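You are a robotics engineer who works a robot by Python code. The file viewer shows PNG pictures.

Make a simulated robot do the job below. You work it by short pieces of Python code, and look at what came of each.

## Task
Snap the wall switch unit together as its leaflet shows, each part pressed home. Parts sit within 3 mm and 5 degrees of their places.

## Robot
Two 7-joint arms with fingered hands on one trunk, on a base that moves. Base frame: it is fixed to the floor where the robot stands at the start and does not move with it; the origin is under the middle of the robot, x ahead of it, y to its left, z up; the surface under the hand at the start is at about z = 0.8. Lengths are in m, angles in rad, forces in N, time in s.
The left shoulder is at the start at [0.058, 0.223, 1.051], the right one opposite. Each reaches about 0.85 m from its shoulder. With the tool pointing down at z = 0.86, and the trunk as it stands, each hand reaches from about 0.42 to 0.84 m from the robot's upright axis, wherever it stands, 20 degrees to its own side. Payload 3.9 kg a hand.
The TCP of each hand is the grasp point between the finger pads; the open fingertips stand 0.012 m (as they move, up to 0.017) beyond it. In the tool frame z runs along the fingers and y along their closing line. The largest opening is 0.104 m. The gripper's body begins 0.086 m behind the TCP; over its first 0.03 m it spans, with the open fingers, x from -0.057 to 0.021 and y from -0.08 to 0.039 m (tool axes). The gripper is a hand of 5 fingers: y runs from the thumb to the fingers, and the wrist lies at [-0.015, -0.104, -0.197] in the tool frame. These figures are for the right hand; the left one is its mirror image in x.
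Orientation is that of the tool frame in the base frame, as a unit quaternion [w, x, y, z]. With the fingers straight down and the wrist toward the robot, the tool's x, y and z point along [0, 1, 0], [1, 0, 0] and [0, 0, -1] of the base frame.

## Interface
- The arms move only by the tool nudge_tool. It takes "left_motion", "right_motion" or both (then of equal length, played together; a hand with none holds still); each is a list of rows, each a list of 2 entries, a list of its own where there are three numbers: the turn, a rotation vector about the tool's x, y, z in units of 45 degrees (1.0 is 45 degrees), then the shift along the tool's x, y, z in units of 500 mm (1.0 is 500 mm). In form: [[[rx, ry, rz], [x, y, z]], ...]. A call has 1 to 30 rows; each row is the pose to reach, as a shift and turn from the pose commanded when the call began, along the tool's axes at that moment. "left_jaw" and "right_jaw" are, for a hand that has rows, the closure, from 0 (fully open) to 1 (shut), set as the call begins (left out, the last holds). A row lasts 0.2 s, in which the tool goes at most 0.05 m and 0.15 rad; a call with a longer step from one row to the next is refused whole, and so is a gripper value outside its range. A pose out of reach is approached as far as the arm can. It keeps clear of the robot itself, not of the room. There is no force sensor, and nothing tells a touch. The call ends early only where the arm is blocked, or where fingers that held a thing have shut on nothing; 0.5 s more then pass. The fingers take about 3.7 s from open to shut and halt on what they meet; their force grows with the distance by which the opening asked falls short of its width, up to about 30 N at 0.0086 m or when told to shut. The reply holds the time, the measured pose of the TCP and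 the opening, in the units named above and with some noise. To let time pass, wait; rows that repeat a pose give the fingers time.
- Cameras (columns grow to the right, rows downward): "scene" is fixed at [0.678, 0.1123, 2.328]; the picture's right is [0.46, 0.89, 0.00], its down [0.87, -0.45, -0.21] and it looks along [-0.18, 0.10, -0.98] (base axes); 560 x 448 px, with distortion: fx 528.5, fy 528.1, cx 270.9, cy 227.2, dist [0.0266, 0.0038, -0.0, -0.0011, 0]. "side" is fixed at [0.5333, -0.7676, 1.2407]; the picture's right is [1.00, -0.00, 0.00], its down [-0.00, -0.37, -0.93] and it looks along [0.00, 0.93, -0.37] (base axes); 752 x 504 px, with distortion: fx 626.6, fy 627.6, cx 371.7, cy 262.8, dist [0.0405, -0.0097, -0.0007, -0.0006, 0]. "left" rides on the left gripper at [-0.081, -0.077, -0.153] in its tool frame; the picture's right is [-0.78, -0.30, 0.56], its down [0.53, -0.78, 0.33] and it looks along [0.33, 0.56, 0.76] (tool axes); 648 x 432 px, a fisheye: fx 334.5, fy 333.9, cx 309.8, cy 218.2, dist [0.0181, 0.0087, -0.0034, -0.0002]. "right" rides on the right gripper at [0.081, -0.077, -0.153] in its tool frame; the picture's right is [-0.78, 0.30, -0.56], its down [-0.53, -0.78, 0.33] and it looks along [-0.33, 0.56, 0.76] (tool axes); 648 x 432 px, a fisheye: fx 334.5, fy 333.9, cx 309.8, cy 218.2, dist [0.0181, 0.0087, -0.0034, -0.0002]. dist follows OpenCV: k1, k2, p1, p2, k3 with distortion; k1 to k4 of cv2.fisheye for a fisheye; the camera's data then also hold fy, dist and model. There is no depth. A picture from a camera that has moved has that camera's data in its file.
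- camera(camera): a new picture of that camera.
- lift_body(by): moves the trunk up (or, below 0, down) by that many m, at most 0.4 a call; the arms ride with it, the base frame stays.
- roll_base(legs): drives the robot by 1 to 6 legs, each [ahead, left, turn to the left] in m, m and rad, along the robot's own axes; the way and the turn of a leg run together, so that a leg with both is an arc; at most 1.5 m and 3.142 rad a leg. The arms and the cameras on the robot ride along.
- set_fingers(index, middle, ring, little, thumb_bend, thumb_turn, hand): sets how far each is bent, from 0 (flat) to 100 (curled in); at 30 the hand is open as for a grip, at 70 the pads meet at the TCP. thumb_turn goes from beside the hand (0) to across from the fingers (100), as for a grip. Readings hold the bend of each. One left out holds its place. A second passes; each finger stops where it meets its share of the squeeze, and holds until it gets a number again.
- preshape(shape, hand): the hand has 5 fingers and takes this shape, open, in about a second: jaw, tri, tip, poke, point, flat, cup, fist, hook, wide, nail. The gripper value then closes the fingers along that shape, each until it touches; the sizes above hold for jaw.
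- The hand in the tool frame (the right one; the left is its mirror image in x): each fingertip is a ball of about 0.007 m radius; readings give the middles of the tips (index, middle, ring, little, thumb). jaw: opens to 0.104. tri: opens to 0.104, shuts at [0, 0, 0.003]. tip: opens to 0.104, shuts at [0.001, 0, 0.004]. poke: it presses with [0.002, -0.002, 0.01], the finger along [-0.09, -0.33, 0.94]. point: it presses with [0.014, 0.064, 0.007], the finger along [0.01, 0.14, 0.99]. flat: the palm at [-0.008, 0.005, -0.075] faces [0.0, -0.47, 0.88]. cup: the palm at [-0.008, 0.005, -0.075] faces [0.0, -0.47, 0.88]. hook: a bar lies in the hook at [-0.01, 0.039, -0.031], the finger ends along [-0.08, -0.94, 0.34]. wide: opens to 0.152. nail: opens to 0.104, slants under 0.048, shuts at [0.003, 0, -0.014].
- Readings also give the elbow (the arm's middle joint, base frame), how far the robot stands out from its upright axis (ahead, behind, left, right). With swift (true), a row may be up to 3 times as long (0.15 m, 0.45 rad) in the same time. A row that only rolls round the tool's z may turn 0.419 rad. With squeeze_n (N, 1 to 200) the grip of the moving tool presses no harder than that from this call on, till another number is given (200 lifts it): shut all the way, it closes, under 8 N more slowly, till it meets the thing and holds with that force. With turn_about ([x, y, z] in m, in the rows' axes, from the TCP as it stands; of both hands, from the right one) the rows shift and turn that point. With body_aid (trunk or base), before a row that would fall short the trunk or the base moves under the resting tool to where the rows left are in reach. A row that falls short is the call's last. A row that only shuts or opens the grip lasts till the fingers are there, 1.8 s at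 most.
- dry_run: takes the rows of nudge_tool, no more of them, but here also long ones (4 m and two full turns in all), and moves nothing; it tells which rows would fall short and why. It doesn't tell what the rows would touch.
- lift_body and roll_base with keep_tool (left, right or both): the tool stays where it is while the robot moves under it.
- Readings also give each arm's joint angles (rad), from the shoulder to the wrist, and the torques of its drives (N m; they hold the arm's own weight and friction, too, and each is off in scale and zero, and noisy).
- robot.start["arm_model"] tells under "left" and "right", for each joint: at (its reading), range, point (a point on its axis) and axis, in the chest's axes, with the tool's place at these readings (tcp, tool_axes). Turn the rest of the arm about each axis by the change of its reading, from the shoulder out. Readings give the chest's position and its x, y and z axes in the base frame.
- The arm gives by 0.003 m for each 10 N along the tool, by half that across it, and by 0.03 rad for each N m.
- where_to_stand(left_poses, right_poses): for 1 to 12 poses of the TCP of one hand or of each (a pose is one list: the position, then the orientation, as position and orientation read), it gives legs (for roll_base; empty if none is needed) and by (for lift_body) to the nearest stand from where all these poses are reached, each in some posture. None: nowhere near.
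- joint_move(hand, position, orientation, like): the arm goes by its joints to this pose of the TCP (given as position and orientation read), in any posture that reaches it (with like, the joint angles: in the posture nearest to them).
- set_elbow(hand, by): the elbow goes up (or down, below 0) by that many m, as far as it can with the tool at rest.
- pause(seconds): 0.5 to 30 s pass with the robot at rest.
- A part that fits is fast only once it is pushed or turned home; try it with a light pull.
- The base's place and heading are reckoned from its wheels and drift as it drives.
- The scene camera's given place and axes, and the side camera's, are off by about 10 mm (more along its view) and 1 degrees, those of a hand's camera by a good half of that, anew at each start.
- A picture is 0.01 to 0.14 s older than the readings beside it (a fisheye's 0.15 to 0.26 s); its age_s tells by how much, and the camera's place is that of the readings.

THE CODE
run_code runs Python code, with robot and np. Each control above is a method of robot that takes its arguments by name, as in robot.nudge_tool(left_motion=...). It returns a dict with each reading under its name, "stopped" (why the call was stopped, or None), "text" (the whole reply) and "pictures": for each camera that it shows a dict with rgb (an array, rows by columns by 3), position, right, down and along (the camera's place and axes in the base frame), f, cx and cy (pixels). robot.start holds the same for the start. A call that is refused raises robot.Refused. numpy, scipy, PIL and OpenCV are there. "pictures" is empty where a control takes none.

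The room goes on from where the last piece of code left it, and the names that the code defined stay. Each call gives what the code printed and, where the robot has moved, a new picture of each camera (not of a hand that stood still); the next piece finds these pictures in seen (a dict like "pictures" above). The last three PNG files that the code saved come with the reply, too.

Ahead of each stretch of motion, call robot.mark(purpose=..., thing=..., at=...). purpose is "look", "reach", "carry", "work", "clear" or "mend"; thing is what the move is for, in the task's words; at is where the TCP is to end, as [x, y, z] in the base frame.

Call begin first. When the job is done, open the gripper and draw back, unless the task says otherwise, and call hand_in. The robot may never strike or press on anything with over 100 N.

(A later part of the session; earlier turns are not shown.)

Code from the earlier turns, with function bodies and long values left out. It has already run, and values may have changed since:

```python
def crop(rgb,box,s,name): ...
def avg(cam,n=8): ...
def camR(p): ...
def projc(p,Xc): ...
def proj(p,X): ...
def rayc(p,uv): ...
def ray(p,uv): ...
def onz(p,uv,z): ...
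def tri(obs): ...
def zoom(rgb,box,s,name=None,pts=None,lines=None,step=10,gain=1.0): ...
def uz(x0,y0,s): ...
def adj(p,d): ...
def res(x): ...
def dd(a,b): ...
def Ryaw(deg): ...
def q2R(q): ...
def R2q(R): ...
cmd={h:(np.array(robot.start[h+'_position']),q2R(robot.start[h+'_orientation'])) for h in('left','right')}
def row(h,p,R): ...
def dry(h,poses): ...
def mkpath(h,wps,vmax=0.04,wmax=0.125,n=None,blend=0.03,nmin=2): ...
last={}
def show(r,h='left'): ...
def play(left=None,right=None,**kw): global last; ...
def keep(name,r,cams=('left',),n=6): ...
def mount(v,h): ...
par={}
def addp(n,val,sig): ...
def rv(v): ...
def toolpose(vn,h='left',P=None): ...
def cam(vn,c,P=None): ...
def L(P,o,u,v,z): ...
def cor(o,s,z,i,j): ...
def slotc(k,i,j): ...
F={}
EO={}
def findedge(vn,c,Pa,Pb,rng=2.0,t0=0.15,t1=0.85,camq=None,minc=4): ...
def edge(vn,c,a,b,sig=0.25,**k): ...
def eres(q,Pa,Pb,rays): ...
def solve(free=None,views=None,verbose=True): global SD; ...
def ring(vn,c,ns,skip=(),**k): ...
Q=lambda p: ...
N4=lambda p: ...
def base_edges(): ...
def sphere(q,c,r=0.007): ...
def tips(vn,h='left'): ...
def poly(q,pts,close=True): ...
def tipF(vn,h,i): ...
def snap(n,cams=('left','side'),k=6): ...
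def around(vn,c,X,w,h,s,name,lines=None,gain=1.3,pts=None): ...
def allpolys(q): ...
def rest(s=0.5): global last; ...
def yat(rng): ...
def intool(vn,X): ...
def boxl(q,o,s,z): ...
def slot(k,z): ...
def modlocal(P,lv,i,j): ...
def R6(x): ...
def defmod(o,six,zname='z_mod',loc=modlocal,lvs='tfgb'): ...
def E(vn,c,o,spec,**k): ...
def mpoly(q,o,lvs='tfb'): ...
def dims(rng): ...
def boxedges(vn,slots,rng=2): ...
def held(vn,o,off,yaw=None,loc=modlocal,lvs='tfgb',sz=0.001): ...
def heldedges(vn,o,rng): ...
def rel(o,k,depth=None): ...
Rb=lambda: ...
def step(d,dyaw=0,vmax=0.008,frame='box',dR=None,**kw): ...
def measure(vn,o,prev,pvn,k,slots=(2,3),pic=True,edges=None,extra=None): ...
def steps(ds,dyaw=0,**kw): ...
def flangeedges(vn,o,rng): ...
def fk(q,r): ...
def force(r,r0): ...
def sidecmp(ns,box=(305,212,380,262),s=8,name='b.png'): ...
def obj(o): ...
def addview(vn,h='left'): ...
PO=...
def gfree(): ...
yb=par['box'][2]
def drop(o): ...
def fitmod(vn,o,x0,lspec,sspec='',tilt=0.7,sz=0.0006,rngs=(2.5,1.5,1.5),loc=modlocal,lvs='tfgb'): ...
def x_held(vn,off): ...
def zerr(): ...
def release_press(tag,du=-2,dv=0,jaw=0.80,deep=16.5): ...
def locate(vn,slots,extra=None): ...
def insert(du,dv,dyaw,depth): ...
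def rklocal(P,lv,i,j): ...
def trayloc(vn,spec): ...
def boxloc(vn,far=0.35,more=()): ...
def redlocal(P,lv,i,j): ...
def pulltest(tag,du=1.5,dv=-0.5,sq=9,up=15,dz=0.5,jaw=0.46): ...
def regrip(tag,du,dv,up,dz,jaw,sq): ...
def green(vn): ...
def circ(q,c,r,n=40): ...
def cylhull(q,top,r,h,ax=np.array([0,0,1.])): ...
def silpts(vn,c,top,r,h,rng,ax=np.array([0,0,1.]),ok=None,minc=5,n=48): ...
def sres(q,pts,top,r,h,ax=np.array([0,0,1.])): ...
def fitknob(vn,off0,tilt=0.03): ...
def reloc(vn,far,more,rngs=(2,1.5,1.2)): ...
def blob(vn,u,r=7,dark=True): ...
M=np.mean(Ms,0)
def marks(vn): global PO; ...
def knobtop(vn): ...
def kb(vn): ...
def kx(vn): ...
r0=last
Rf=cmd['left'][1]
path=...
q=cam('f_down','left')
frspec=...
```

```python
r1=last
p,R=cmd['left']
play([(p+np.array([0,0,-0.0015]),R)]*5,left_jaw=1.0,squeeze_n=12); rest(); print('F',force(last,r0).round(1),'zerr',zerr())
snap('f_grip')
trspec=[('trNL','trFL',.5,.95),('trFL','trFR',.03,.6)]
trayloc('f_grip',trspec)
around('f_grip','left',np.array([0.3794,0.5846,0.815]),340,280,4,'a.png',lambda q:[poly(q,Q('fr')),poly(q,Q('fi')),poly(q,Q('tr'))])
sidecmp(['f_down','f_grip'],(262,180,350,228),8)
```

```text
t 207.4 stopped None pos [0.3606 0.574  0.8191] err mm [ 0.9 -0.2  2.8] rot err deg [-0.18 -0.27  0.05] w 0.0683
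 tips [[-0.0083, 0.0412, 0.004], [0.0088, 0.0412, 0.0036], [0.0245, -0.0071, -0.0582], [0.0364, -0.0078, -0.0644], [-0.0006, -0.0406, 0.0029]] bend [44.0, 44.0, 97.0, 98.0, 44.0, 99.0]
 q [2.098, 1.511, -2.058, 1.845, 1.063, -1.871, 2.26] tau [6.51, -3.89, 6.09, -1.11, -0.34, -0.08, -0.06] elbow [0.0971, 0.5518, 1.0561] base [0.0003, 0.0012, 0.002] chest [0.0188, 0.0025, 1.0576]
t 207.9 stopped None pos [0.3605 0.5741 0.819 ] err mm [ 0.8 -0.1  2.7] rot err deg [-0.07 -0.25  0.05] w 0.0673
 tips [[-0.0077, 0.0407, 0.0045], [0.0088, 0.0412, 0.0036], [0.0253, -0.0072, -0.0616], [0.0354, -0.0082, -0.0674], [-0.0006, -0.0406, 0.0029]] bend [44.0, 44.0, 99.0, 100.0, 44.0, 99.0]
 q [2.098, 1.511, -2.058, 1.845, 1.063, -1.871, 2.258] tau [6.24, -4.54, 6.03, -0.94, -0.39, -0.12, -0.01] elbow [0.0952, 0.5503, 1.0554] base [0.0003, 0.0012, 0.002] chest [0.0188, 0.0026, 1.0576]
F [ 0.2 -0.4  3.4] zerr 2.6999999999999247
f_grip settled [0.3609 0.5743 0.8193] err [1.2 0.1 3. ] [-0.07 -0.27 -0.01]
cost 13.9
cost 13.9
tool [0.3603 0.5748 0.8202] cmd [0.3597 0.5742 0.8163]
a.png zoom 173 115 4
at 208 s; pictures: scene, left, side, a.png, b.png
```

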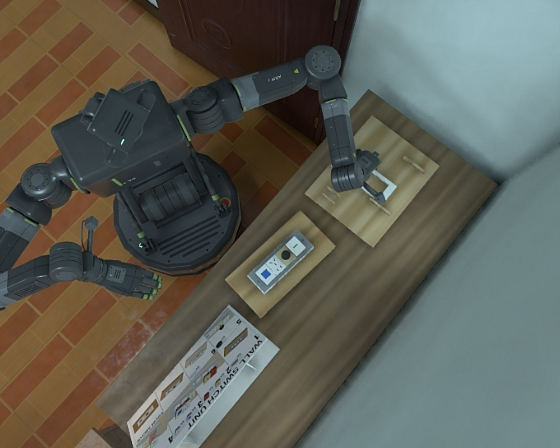

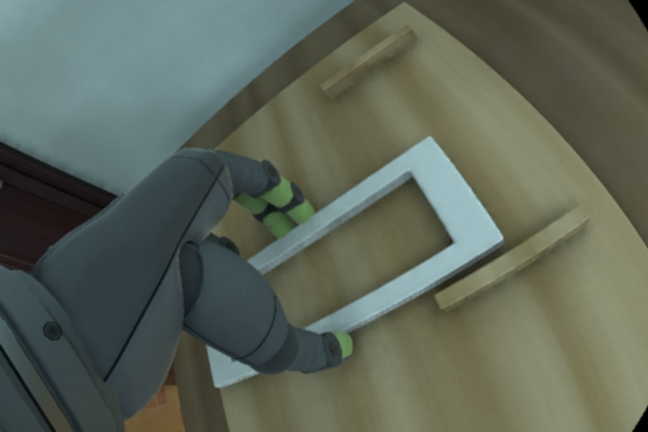

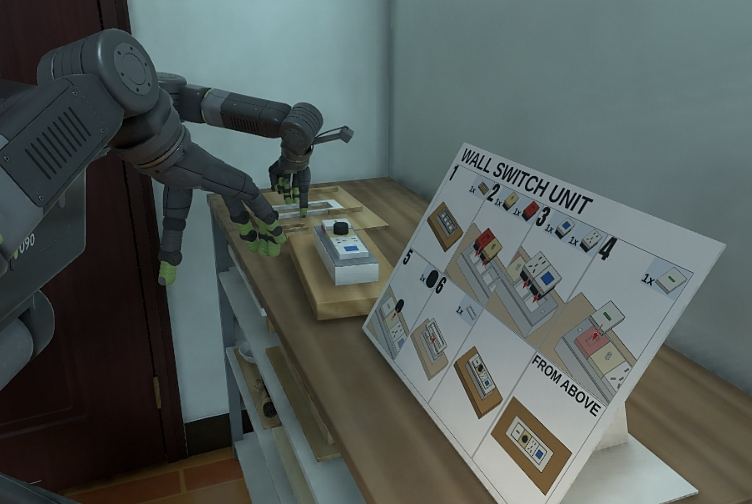

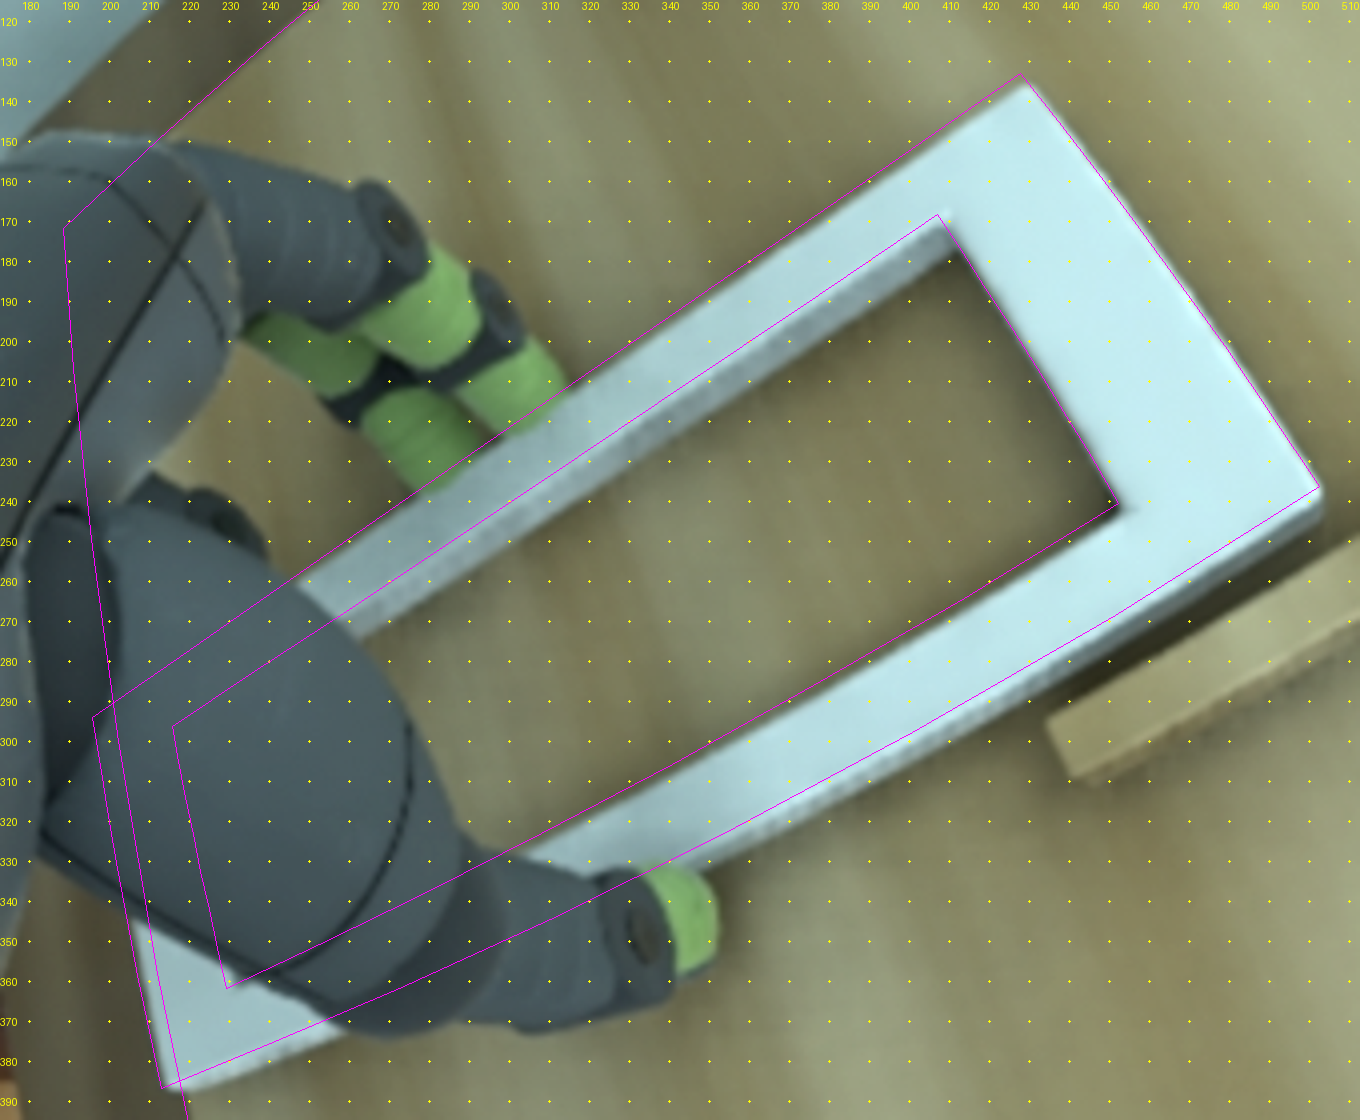

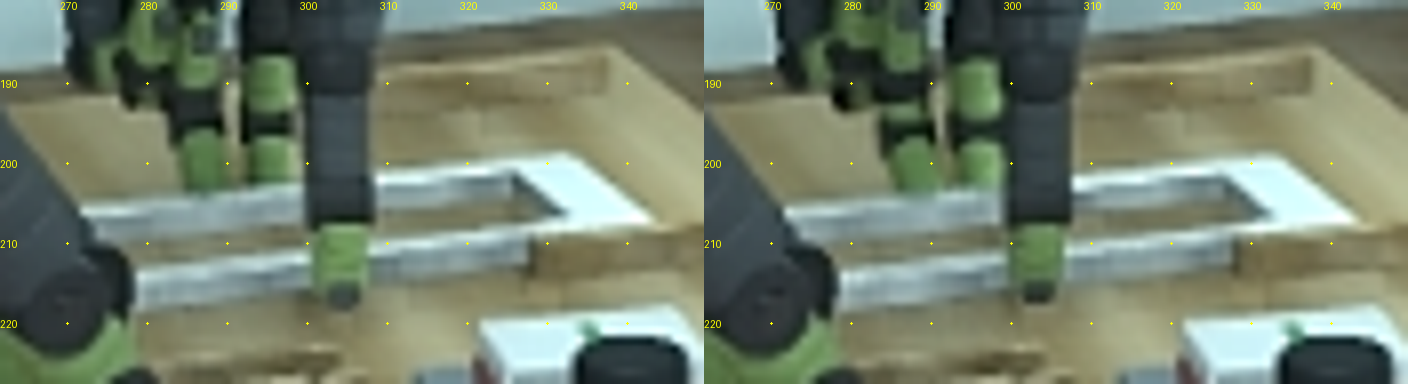

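```python
robot.mark(purpose='carry',thing='cover frame',at=[0.4785,0.2274,0.880])
p,R=cmd['left']
play([(p+np.array([0,0,d]),R) for d in (0.004,0.010,0.018,0.026)]); rest()
snap('f_lift')
trayloc('f_lift',trspec)
addp('t_fr',[0.0082],[0.0005])
def frlocal(P,lv,i,j):
    s=P['s_frame'] if lv in 'tb' else P['s_fin']; z=0 if lv in 'ti' else -P['t_fr'][0]
    return np.array([i*s[0]/2,j*s[1]/2,z])
# t outer top, b outer bottom, i inner top, j inner bottom
fspec='tpp-tpm,.55,.97 tpm-tmm,.05,.95 ipm-imm,.25,.9 imp-imm,.5,.95 tpp-tmp,.65,.95 jpp-jpm,.35,.9 bmp-bmm,.55,.95 bmp-bmm,.03,.15'
fitmod('f_lift','fl',x_held('f_lift',[0.0005,-0.001,0.003]),fspec,'',tilt=2,sz=0.001,rngs=(3,2,1.5),loc=frlocal,lvs='tbij')
print(par['fl'],SD['fl'])
around('f_lift','left',par['fl'][:3]+[0.02,0.01,0],340,280,4,'a.png',lambda q:mpoly(q,'fl','tij'))
around('f_lift','side',par['fl'][:3],120,70,10,'b.png',lambda q:mpoly(q,'fl','tb'))
```

```text
t 209.1 stopped None pos [0.3583 0.5763 0.8456] err mm [-1.4  2.1  3.3] rot err deg [-0.07 -0.25  0.05] w 0.0673
 tips [[-0.009, 0.0404, 0.0036], [0.0088, 0.0412, 0.0036], [0.0254, -0.0038, -0.0662], [0.0369, -0.0063, -0.0708], [-0.0006, -0.0406, 0.0029]] bend [44.0, 44.0, 100.0, 100.0, 44.0, 99.0]
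 q [2.131, 1.522, -2.005, 1.85, 1.068, -1.941, 2.213] tau [7.22, -5.23, 6.94, -1.41, -0.6, -0.35, -0.04] elbow [0.0899, 0.5492, 1.06] base [0.0003, 0.0012, 0.002] chest [0.0189, 0.003, 1.0576]
t 209.6 stopped None pos [0.3583 0.5764 0.8453] err mm [-1.4  2.2  3. ] rot err deg [-0.07 -0.25  0.05] w 0.0673
 tips [[-0.009, 0.0404, 0.0036], [0.0088, 0.0412, 0.0036], [0.0254, -0.0038, -0.0662], [0.0369, -0.0063, -0.0708], [-0.0006, -0.0406, 0.0029]] bend [44.0, 44.0, 100.0, 100.0, 44.0, 99.0]
 q [2.129, 1.522, -2.007, 1.848, 1.068, -1.941, 2.213] tau [6.63, -5.83, 7.12, -0.94, -0.64, -0.29, -0.01] elbow [0.0899, 0.5492, 1.06] base [0.0003, 0.0012, 0.002] chest [0.019, 0.003, 1.0575]
f_lift settled [0.3583 0.5757 0.8449] err [-1.4  1.5  2.6] [-0.12 -0.23 -0.04]
cost 15.0
cost 15.0
tool [0.3594 0.5763 0.8457] cmd [0.3597 0.5742 0.8423]
cost 19.0
cost 19.1
cost 18.1
fl in tool [ 0.4 -0.6  3.3]
[  0.3592   0.5756   0.8424 112.9719   0.1484  -0.5986] [0.0001 0.0001 0.0002 0.0931 0.2203 0.3281]
a.png zoom 173 115 4
b.png zoom 236 161 10
at 210 s; pictures: scene, left, side, a.png, b.png
```

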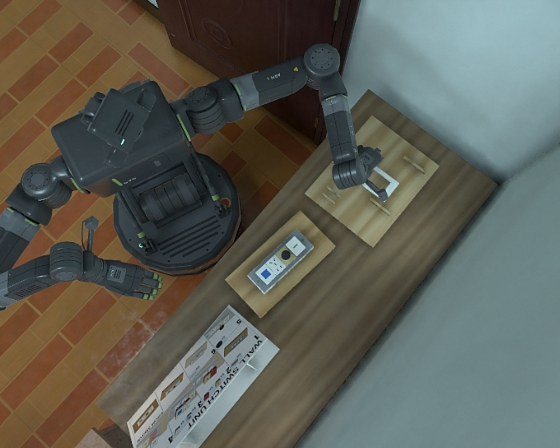

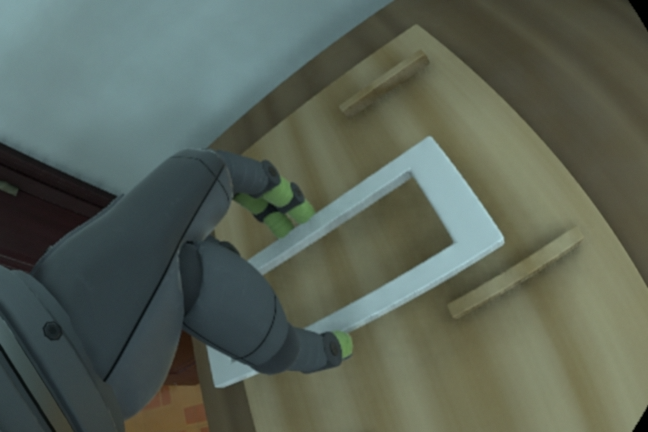

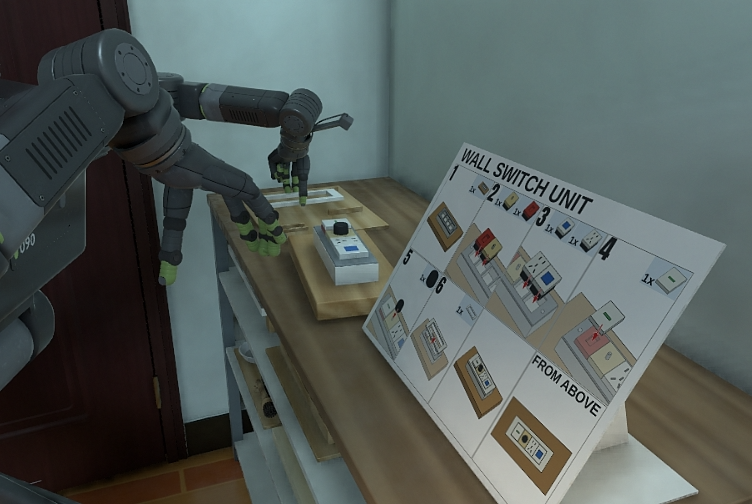

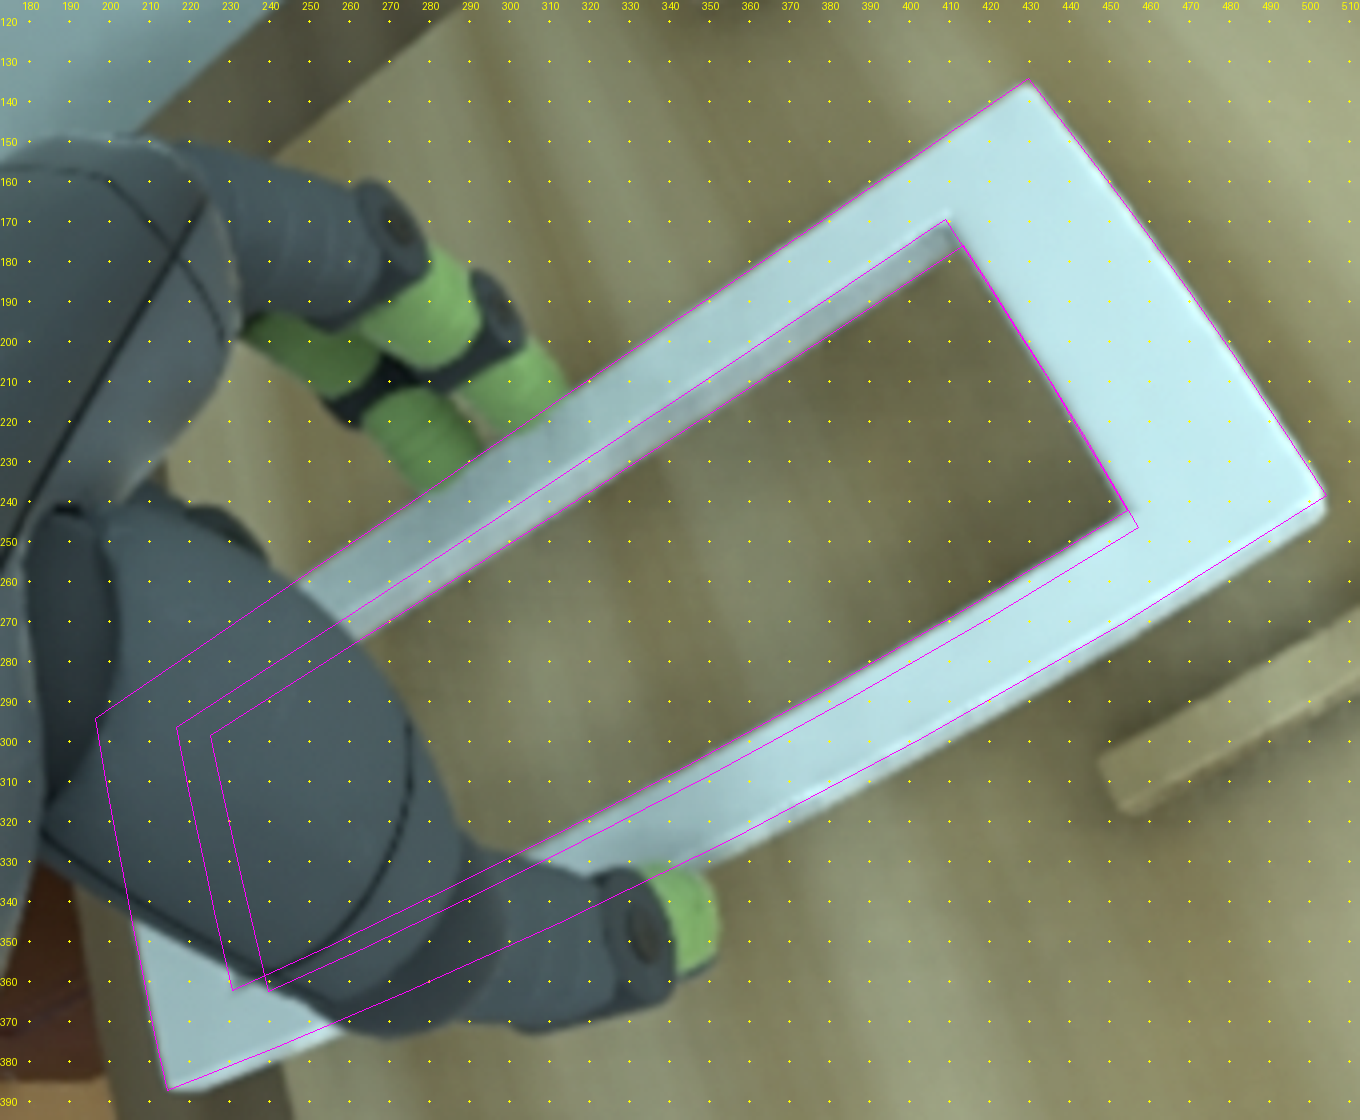

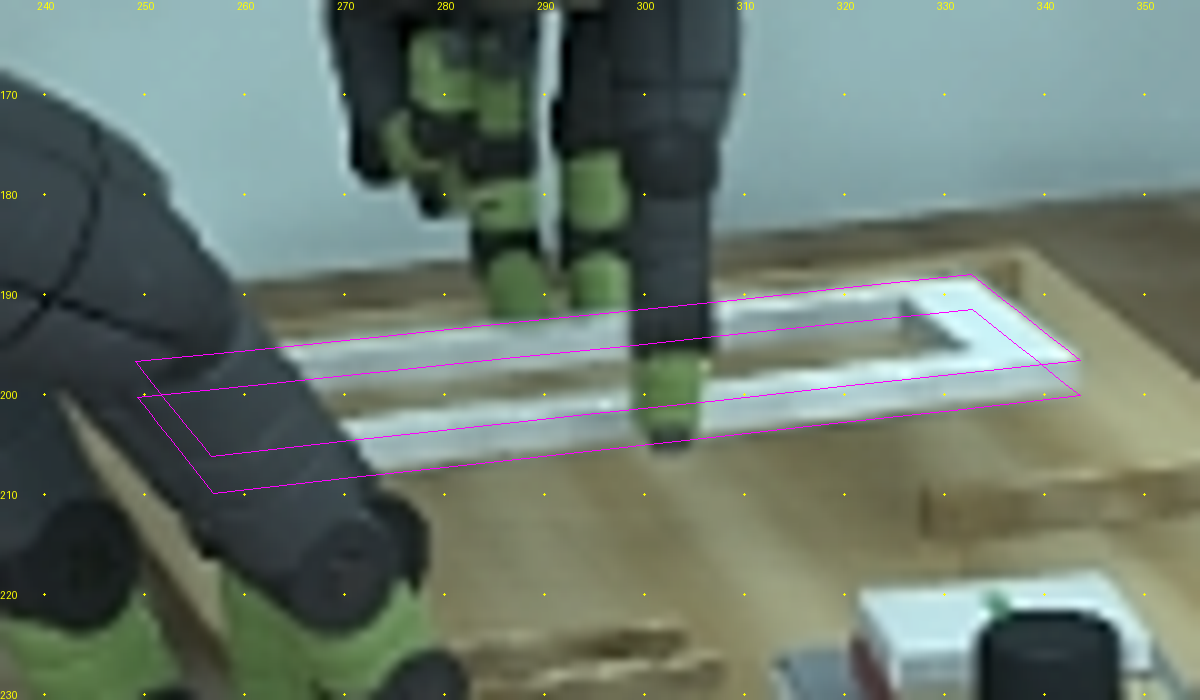

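```python
pt,Rt=toolpose('f_lift'); ty=np.degrees(np.arctan2(Rt[1,1],Rt[0,1])); dy=ty-par['fl'][3]; print('tool yaw',ty,'dy',dy, 'yb',yb)
C=slot(1.5,0.8985); tgt=C+Rb()@np.array([0.0007,-0.0002,0]); print(C,tgt)
path=mkpath('left',[((0.372,0.538,0.922),104.0),((tgt[0],tgt[1],0.936),yb+dy),(tgt,yb+dy)],vmax=0.03,blend=0.02)
print(len(path)); 
for p,R in path: print(p.round(4),round(np.degrees(np.arctan2(R[1,1],R[0,1])),1))
dry('left',path)
```

```text
tool yaw 113.12448502393376 dy 0.15255622137364355 yb 15.344024937799334
[0.4775 0.227  0.8985] [0.4782 0.227  0.8985]
19
[0.3611 0.5702 0.8511] 112.1
[0.3638 0.5622 0.8686] 110.1
[0.3678 0.5503 0.895 ] 107.1
[0.3726 0.5363 0.9172] 104.1
[0.3802 0.5141 0.9231] 97.2
[0.3885 0.4896 0.9242] 90.2
[0.3969 0.4651 0.9253] 83.3
[0.4053 0.4406 0.9264] 76.3
[0.4136 0.4161 0.9275] 69.3
[0.422  0.3916 0.9286] 62.3
[0.4304 0.3671 0.9297] 55.4
[0.4387 0.3426 0.9308] 48.4
[0.4471 0.3181 0.9319] 41.4
[0.4555 0.2936 0.933 ] 34.4
[0.4638 0.2691 0.9341] 27.5
[0.4722 0.2446 0.9352] 20.5
[0.4777 0.2285 0.9259] 15.5
[0.4782 0.227  0.9082] 15.5
[0.4782 0.227  0.8985] 15.5
at 210 s; pictures: scene, side
```

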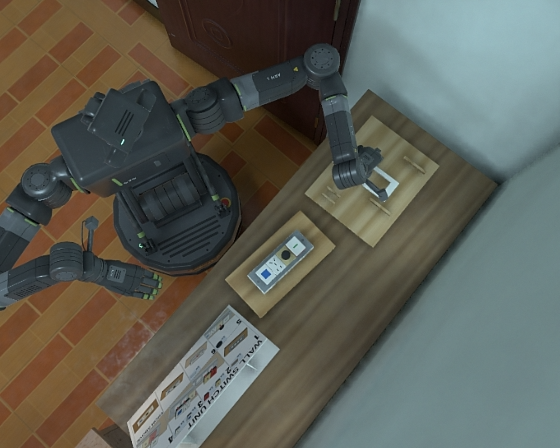

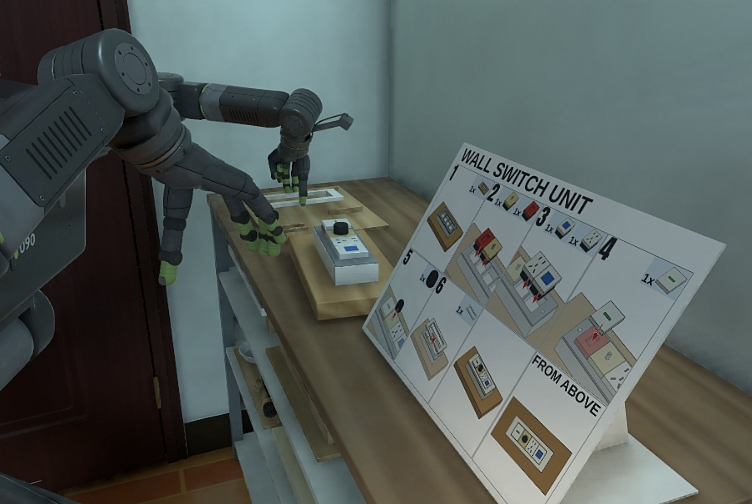

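```python
Re=path[-1][1]
path=path[:-2]+[(np.array([tgt[0],tgt[1],z]),Re) for z in (0.913,0.904,0.899)]
d=dry('left',path); print(d if isinstance(d,str) else (d or {}).get('text','')[:400])
play(path); rest(); rA=last
snap('f_over')
around('f_over','left',slot(1.5,0.885)+[0,-0.02,0],380,300,4,'a.png',lambda q:[poly(q,Q('box')),poly(q,Q('bd'))],gain=1.1,pts=proj(cam('f_over','left'),M))
around('f_over','side',slot(1.5,0.885),110,100,10,'b.png',lambda q:[poly(q,Q('box'))])
```

```text
every row is in reach
left fingertips at the last pose, as now bent (base frame): [[0.519, 0.23, 0.896], [0.514, 0.247, 0.897], [0.466, 0.251, 0.966], [0.461, 0.262, 0.97], [0.438, 0.217, 0.897]]
t 214.8 stopped None pos [0.4784 0.2267 0.8992] err mm [ 0.2 -0.3  0.2] rot err deg [ 0.16  0.02 -0.03] w 0.0672
 tips [[-0.009, 0.0404, 0.0036], [0.0088, 0.0412, 0.0036], [0.0254, -0.0038, -0.0662], [0.0369, -0.0063, -0.0708], [-0.001, -0.0412, 0.003]] bend [44.0, 44.0, 100.0, 100.0, 44.0, 99.0]
 q [2.334, 0.935, -2.1, 2.213, 1.168, -1.306, 1.59] tau [11.35, -3.18, 6.64, -2.77, -0.85, 0.25, -0.07] elbow [0.2348, 0.4764, 1.16] base [0.0003, 0.0012, 0.002] chest [0.0186, -0.0008, 1.0578]
t 215.3 stopped None pos [0.4786 0.2285 0.9008] err mm [0.4 1.5 1.8] rot err deg [ 0.16  0.02 -0.03] w 0.0672
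 tips [[-0.009, 0.0404, 0.0036], [0.0088, 0.0412, 0.0036], [0.0254, -0.0038, -0.0662], [0.0369, -0.0063, -0.0708], [-0.001, -0.0412, 0.003]] bend [44.0, 44.0, 100.0, 100.0, 44.0, 99.0]
 q [2.334, 0.937, -2.101, 2.211, 1.168, -1.306, 1.588] tau [11.76, -3.53, 6.81, -2.8, -0.79, 0.15, -0.02] elbow [0.2348, 0.4764, 1.16] base [0.0003, 0.0012, 0.002] chest [0.0186, -0.0007, 1.0578]
f_over settled [0.4787 0.2274 0.9002] err [0.5 0.3 1.2] [0.14 0.02 0.  ]
a.png zoom 164 123 4
b.png zoom 287 182 10
at 215 s; pictures: scene, left, side, a.png, b.png
```

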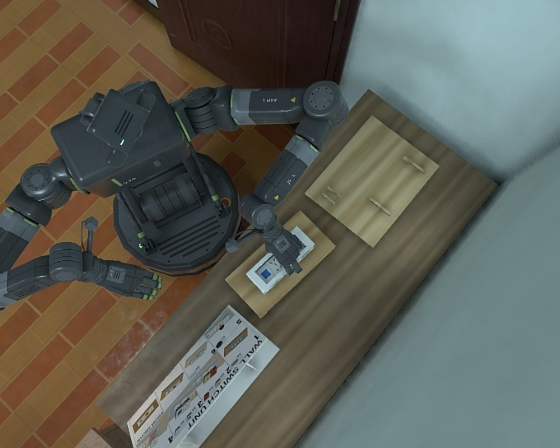

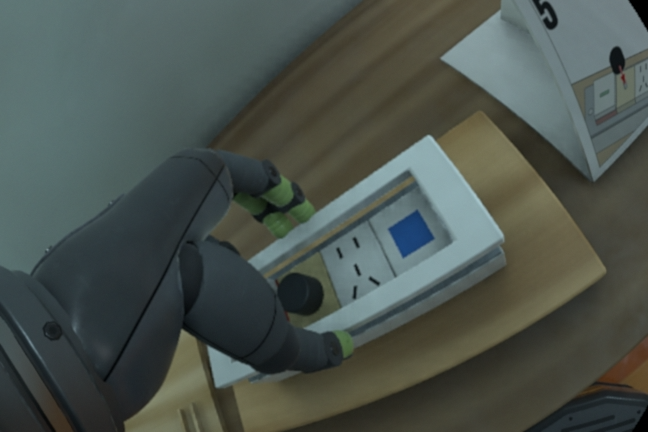

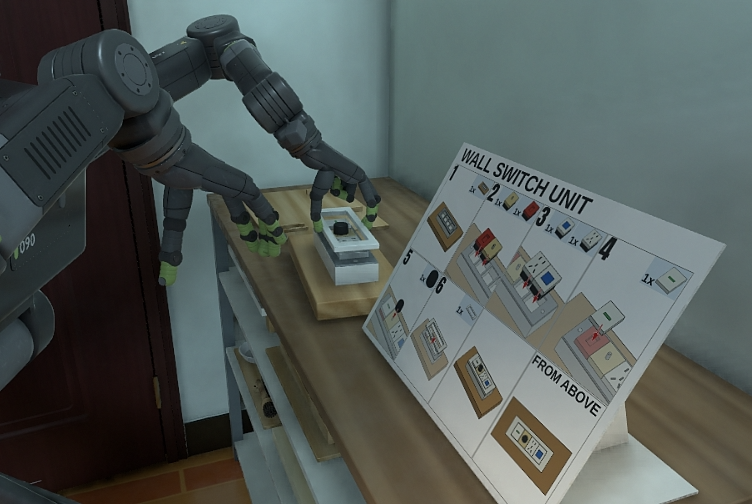

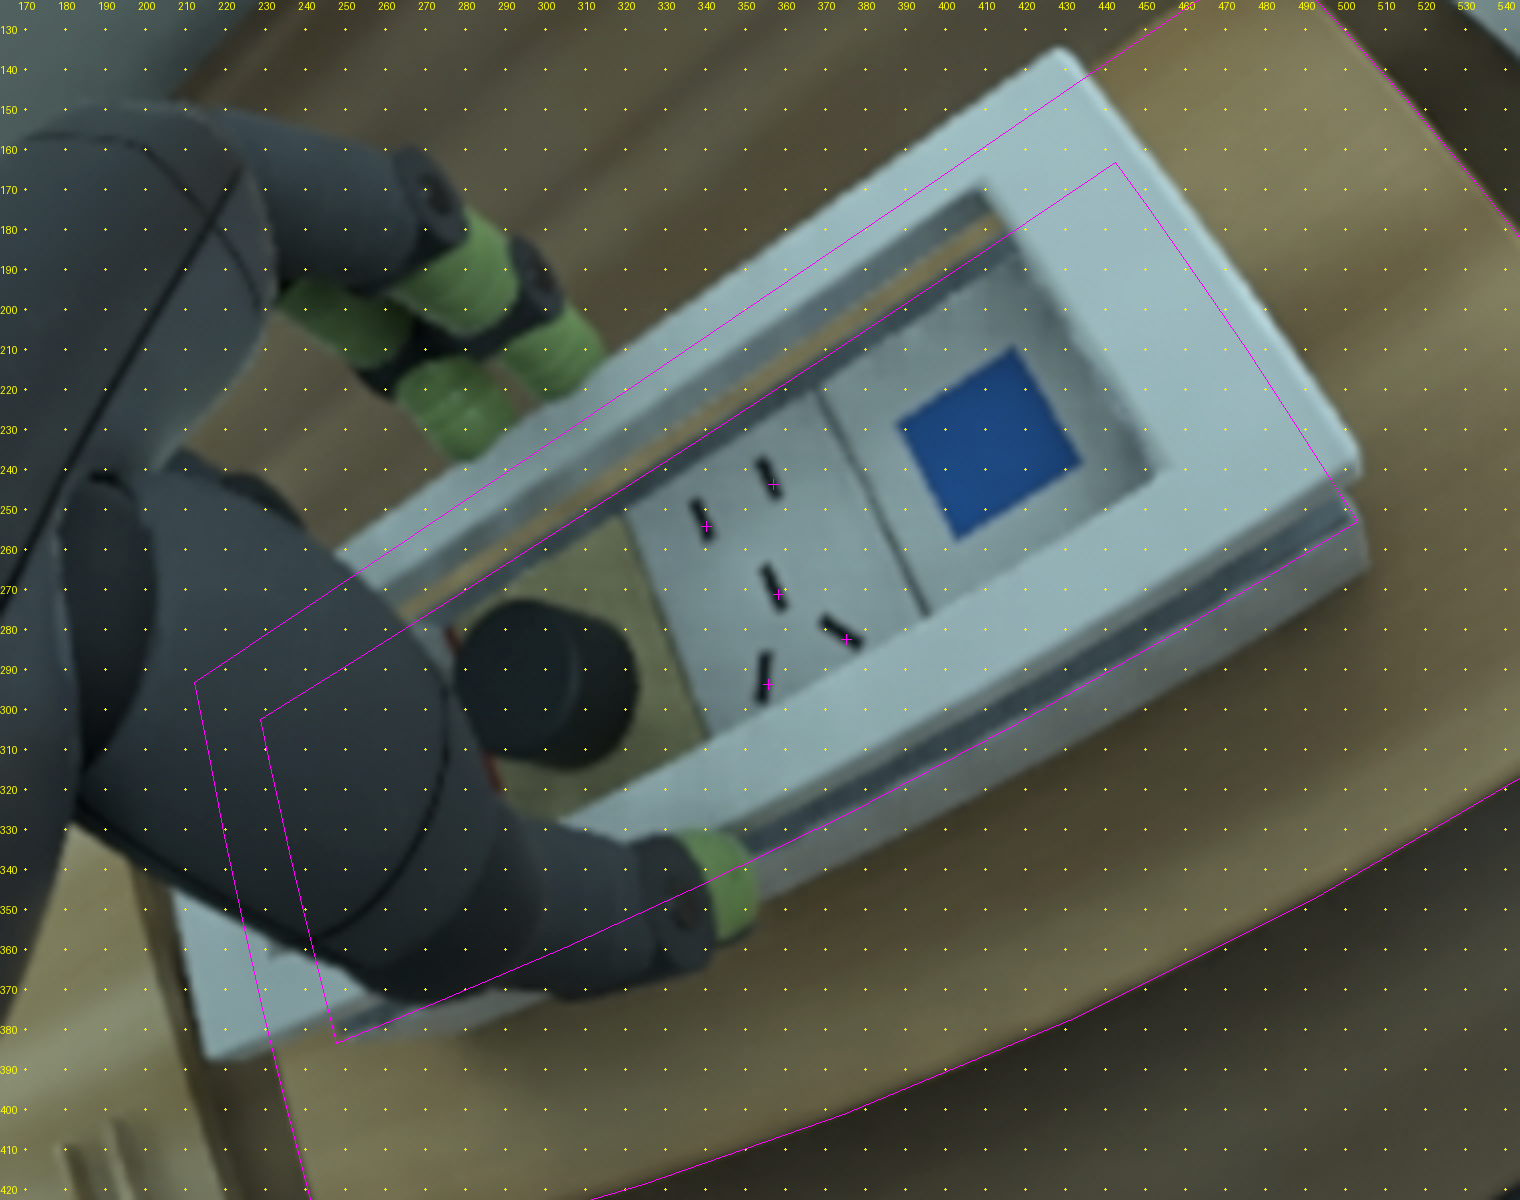

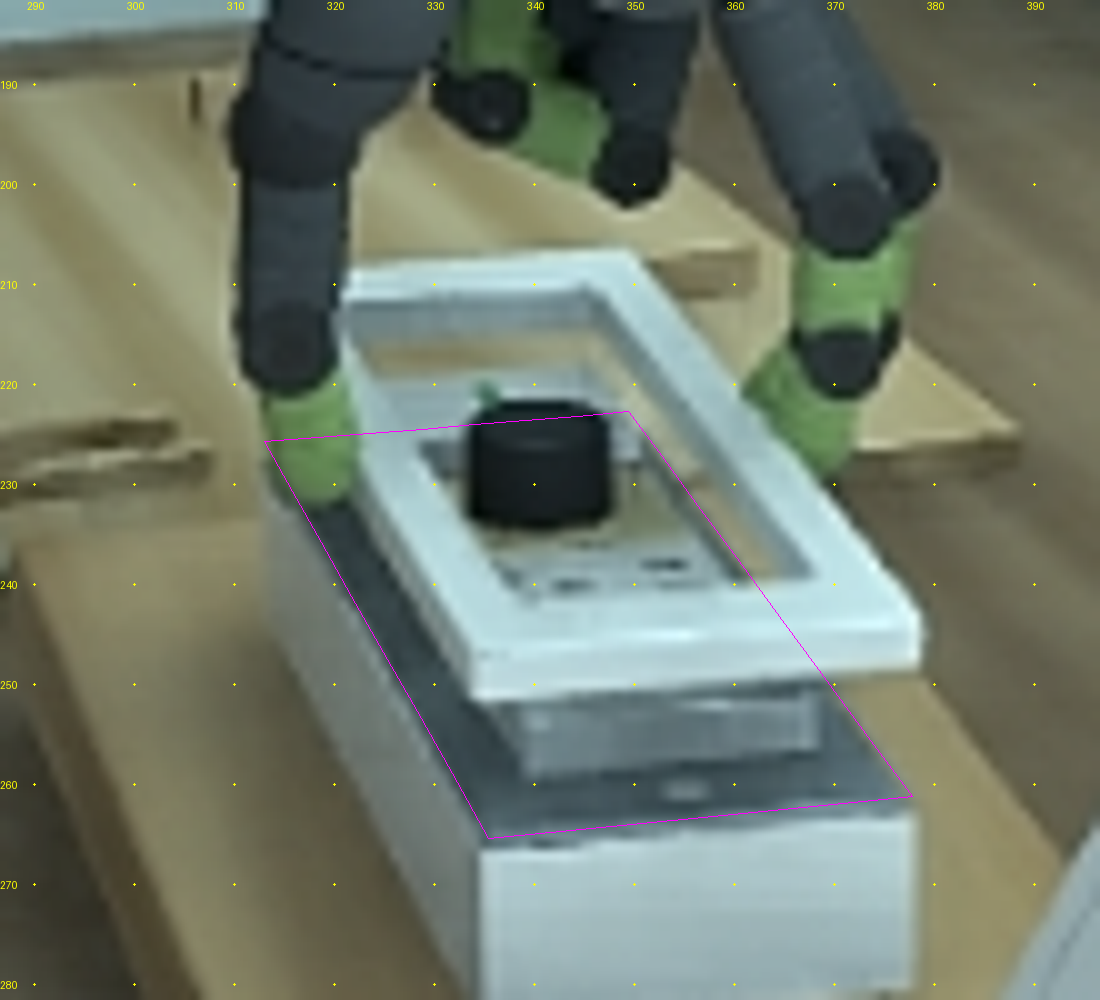

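```python
def floc(vn,mk=(0,1,2,3,4),extra=()):
    global PO
    addview(vn); PO=[o for o in PO if not(o[0]==vn and o[2].startswith('mk'))]
    U=proj(cam(vn,'left'),M)
    PO+=[(vn,'left','mk%d'%i,blob(vn,U[i]),0.25) for i in mk]
    for k in list(EO):
        if k[0]==vn: EO.pop(k)
    solve(free=['v_'+vn+'left'],views=[vn],verbose=False)
    for rng in(2,1.2):
        edge(vn,'left','bdFR','bdNR',rng=rng); edge(vn,'left','bdFR','bdFL',t0=.02,t1=.12,rng=rng); edge(vn,'left','bdNR','bdNL',t0=.05,t1=.8,rng=rng)
        for a,b,t0,t1 in extra: edge(vn,'left',a,b,t0=t0,t1=t1,rng=rng)
        solve(free=['v_'+vn+'left'],views=[vn],verbose=False)
    p,R=toolpose(vn); print(vn,'tool',p,'err box frame',(Rb().T@(p-cmd['left'][0])*1000).round(1),np.degrees(par['v_'+vn+'left'][:3]).round(2))
floc('f_over',extra=[('boxFR','boxFL',.16,.68)])
fspec='tpp-tpm,.55,.97 tpm-tmm,.05,.95 ipm-imm,.25,.9 imp-imm,.36,.95 tpp-tmp,.65,.95 jpp-jpm,.35,.9 ipp-ipm,.35,.9 tmp-tmm,.55,.95 tmp-tmm,.03,.13'
fside='tpp-tmp,.05,.7 tpp-tpm,.03,.3 tpp-tpm,.75,.97 bpm-bmm,.05,.95 bmp-bmm,.55,.97 ipp-imp,.1,.8 ipp-ipm,.1,.9'
fitmod('f_over','fo',x_held('f_over',[0.0004,-0.0006,0.0033]),fspec,'',tilt=2,sz=0.001,rngs=(2,1.5,1.5),loc=frlocal,lvs='tbij'); rel('fo',1.5,0.0082)
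fitmod('f_over','fo',x_held('f_over',[0.0004,-0.0006,0.0033]),fspec,fside,tilt=2,sz=0.001,rngs=(2,1.5,1.5),loc=frlocal,lvs='tbij'); rel('fo',1.5,0.0082); print(SD['fo'])
around('f_over','left',slot(1.5,0.885)+[0,-0.02,0],340,280,4,'a.png',lambda q:mpoly(q,'fo','tij')+mpoly(q,'bs','t')+mpoly(q,'ss','t')+[poly(q,Q('box'))],gain=1.1,pts=proj(cam('f_over','left'),M))
around('f_over','side',slot(1.5,0.885),90,80,12,'b.png',lambda q:mpoly(q,'fo','tib')+mpoly(q,'bs','t'))
```

```text
cost 15.3
cost 30.9
cost 31.0
f_over tool [0.4779 0.2272 0.8992] err box frame [-0.2  0.2  0.2] [-0.05  0.02  0.01]
cost 62.0
cost 53.8
cost 53.0
fo in tool [ 0.2 -0.3  3.3]
top rel [ 0.2  0.2 28.7] bottom rel [ 0.2  0.3 20.5] yaw 0.29 tilt [ 0.28 -0.23]
cost 118.1
cost 114.1
cost 115.0
fo in tool [ 0.4 -0.8  2.1]
top rel [-0.4  0.4 29.9] bottom rel [-0.4  0.4 21.7] yaw 0.08 tilt [-0.31  0.48]
[0.0001 0.0001 0.0002 0.0722 0.1184 0.2082]
a.png zoom 183 132 4
b.png zoom 297 192 12
at 215 s; pictures: a.png, b.png
```

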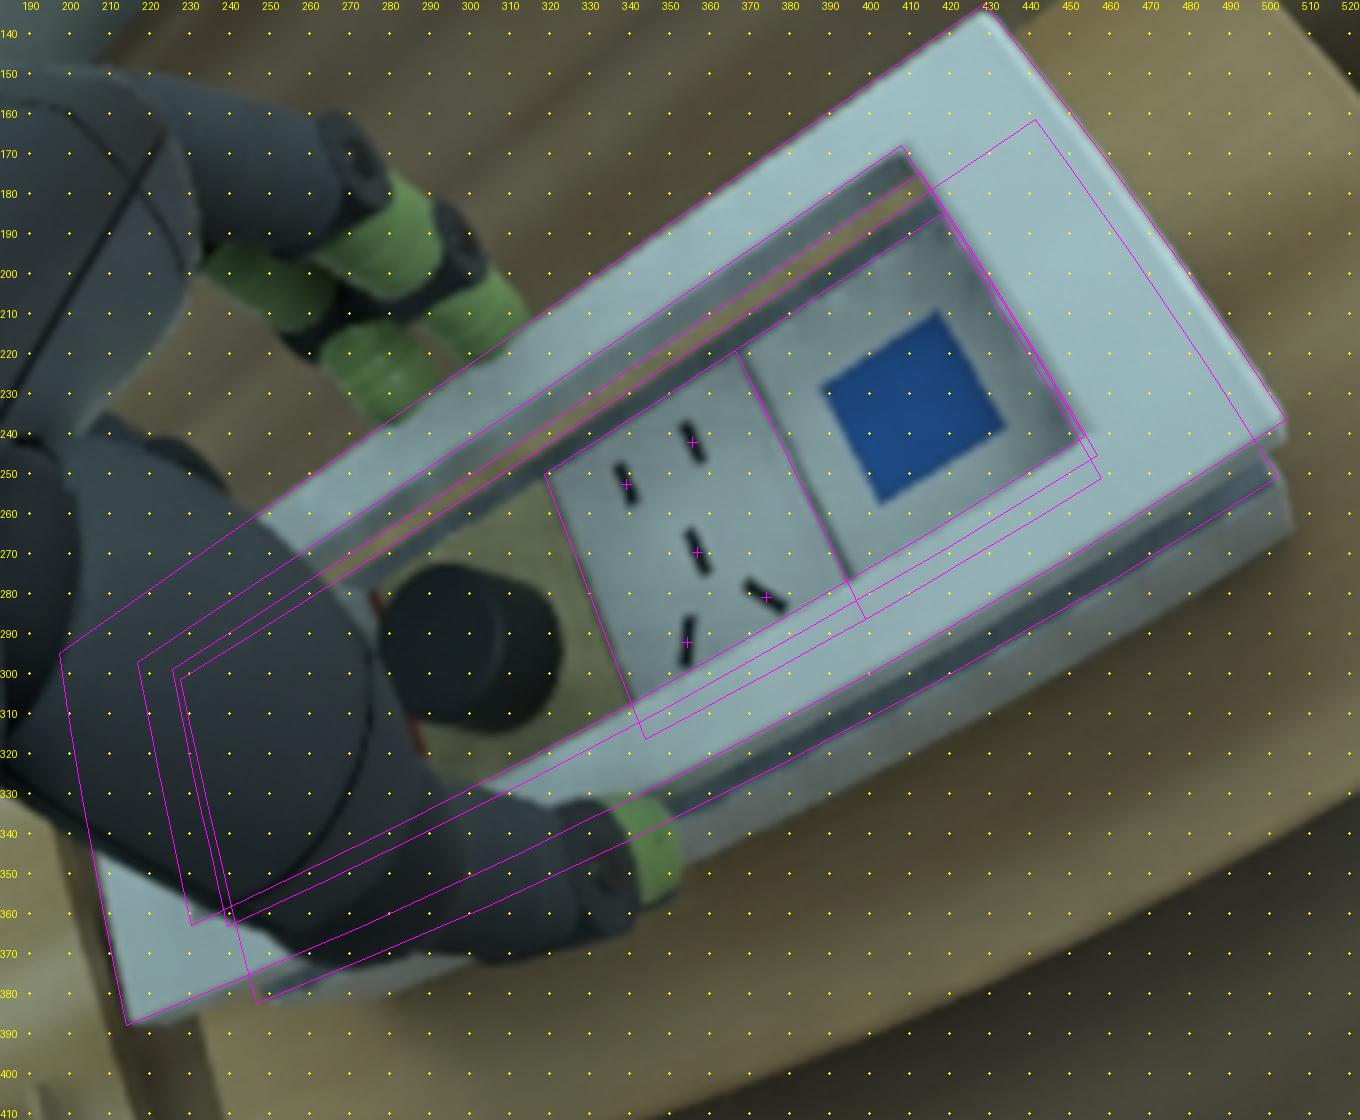

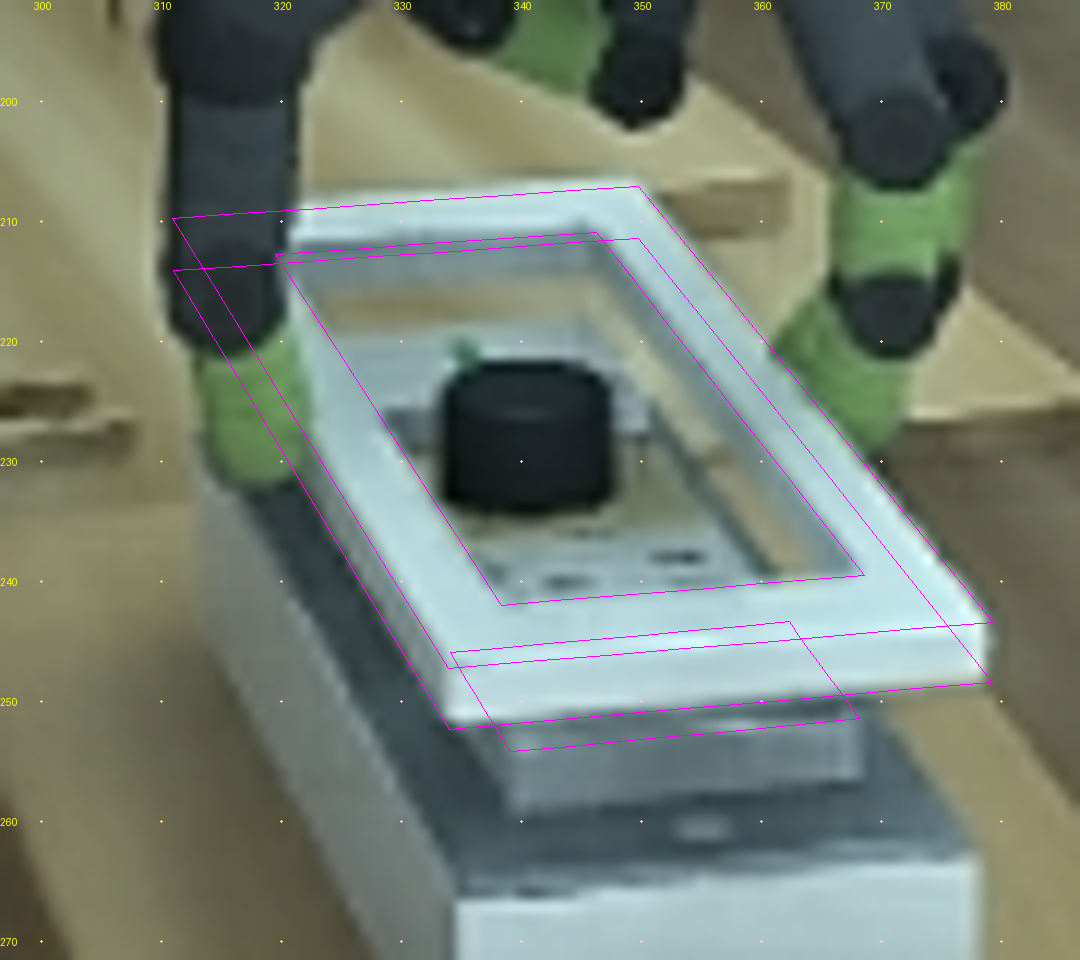

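```python
steps([[0.1,-0.1,-4],[0.1,-0.1,-8],[0.1,-0.1,-11],[0.1,-0.1,-13],[0.1,-0.1,-15]],dyaw=-0.15); rest(); print('F',force(last,rA).round(1),'zerr',zerr())
snap('f_in')
floc('f_in',extra=[('boxNR','boxNL',.05,.45)])
fspec2='tpp-tpm,.55,.97 tpm-tmm,.05,.95 tpp-tmp,.65,.95 tmp-tmm,.55,.95 tmp-tmm,.03,.13 imp-imm,.36,.48'
fside2='tpp-tpm,.03,.3 tpp-tpm,.75,.97 bpm-bmm,.05,.95 bmp-bmm,.55,.97'
fitmod('f_in','fi2',x_held('f_in',[0.0004,-0.0006,0.003]),fspec2,fside2,tilt=2,sz=0.001,rngs=(2.5,1.5,1.5),loc=frlocal,lvs='tbij'); rel('fi2',1.5,0.0082)
around('f_in','left',slot(1.5,0.88)+[0,-0.02,0],340,290,4,'a.png',lambda q:mpoly(q,'fi2','t'),gain=1.2)
sidecmp(['f_over','f_in'],(300,195,390,285),8)
```

```text
t 216.7 stopped None pos [0.4781 0.2278 0.8851] err mm [-0.2  0.9  1.1] rot err deg [-0.02  0.16 -0.02] w 0.0672
 tips [[-0.0092, 0.0388, 0.0033], [0.0091, 0.04, 0.0023], [0.0254, -0.0038, -0.0662], [0.0369, -0.0063, -0.0708], [0.0001, -0.0423, 0.0034]] bend [44.0, 45.0, 100.0, 100.0, 44.0, 99.0]
 q [2.295, 0.934, -2.112, 2.222, 1.115, -1.295, 1.62] tau [11.5, -3.18, 6.42, -1.85, -0.45, 0.19, 0.0] elbow [0.2396, 0.4779, 1.1553] base [0.0003, 0.0012, 0.002] chest [0.0189, -0.0007, 1.0578]
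t 217.2 stopped None pos [0.4781 0.2278 0.8851] err mm [-0.2  0.9  1.1] rot err deg [-0.02  0.16 -0.02] w 0.0672
 tips [[-0.0092, 0.0388, 0.0033], [0.0091, 0.04, 0.0023], [0.0254, -0.0038, -0.0662], [0.0369, -0.0063, -0.0708], [0.0001, -0.0423, 0.0034]] bend [44.0, 45.0, 100.0, 100.0, 44.0, 99.0]
 q [2.297, 0.934, -2.112, 2.222, 1.115, -1.295, 1.62] tau [11.73, -3.15, 6.47, -1.79, -0.38, 0.17, -0.04] elbow [0.2396, 0.4779, 1.1553] base [0.0003, 0.0012, 0.002] chest [0.019, -0.0007, 1.0578]
F [ 2.6  0.3 -0.3] zerr 1.0999999999999899
f_in settled [0.4785 0.227  0.885 ] err [0.2 0.  1. ] [-0.02  0.16 -0.1 ]
cost 11.2
cost 48.9
cost 37.5
f_in tool [0.4781 0.2266 0.8841] err box frame [-0.3 -0.3  0.1] [-0.16 -0.01  0.12]
cost 91.6
cost 109.1
cost 115.6
fi2 in tool [ 1.8 -1.1  3.2]
top rel [-0.5  1.3 13.8] bottom rel [-0.8  0.9  5.6] yaw -0.27 tilt [-2.69  1.56]
a.png zoom 173 123 4
at 217 s; pictures: scene, left, side, a.png, b.png
```

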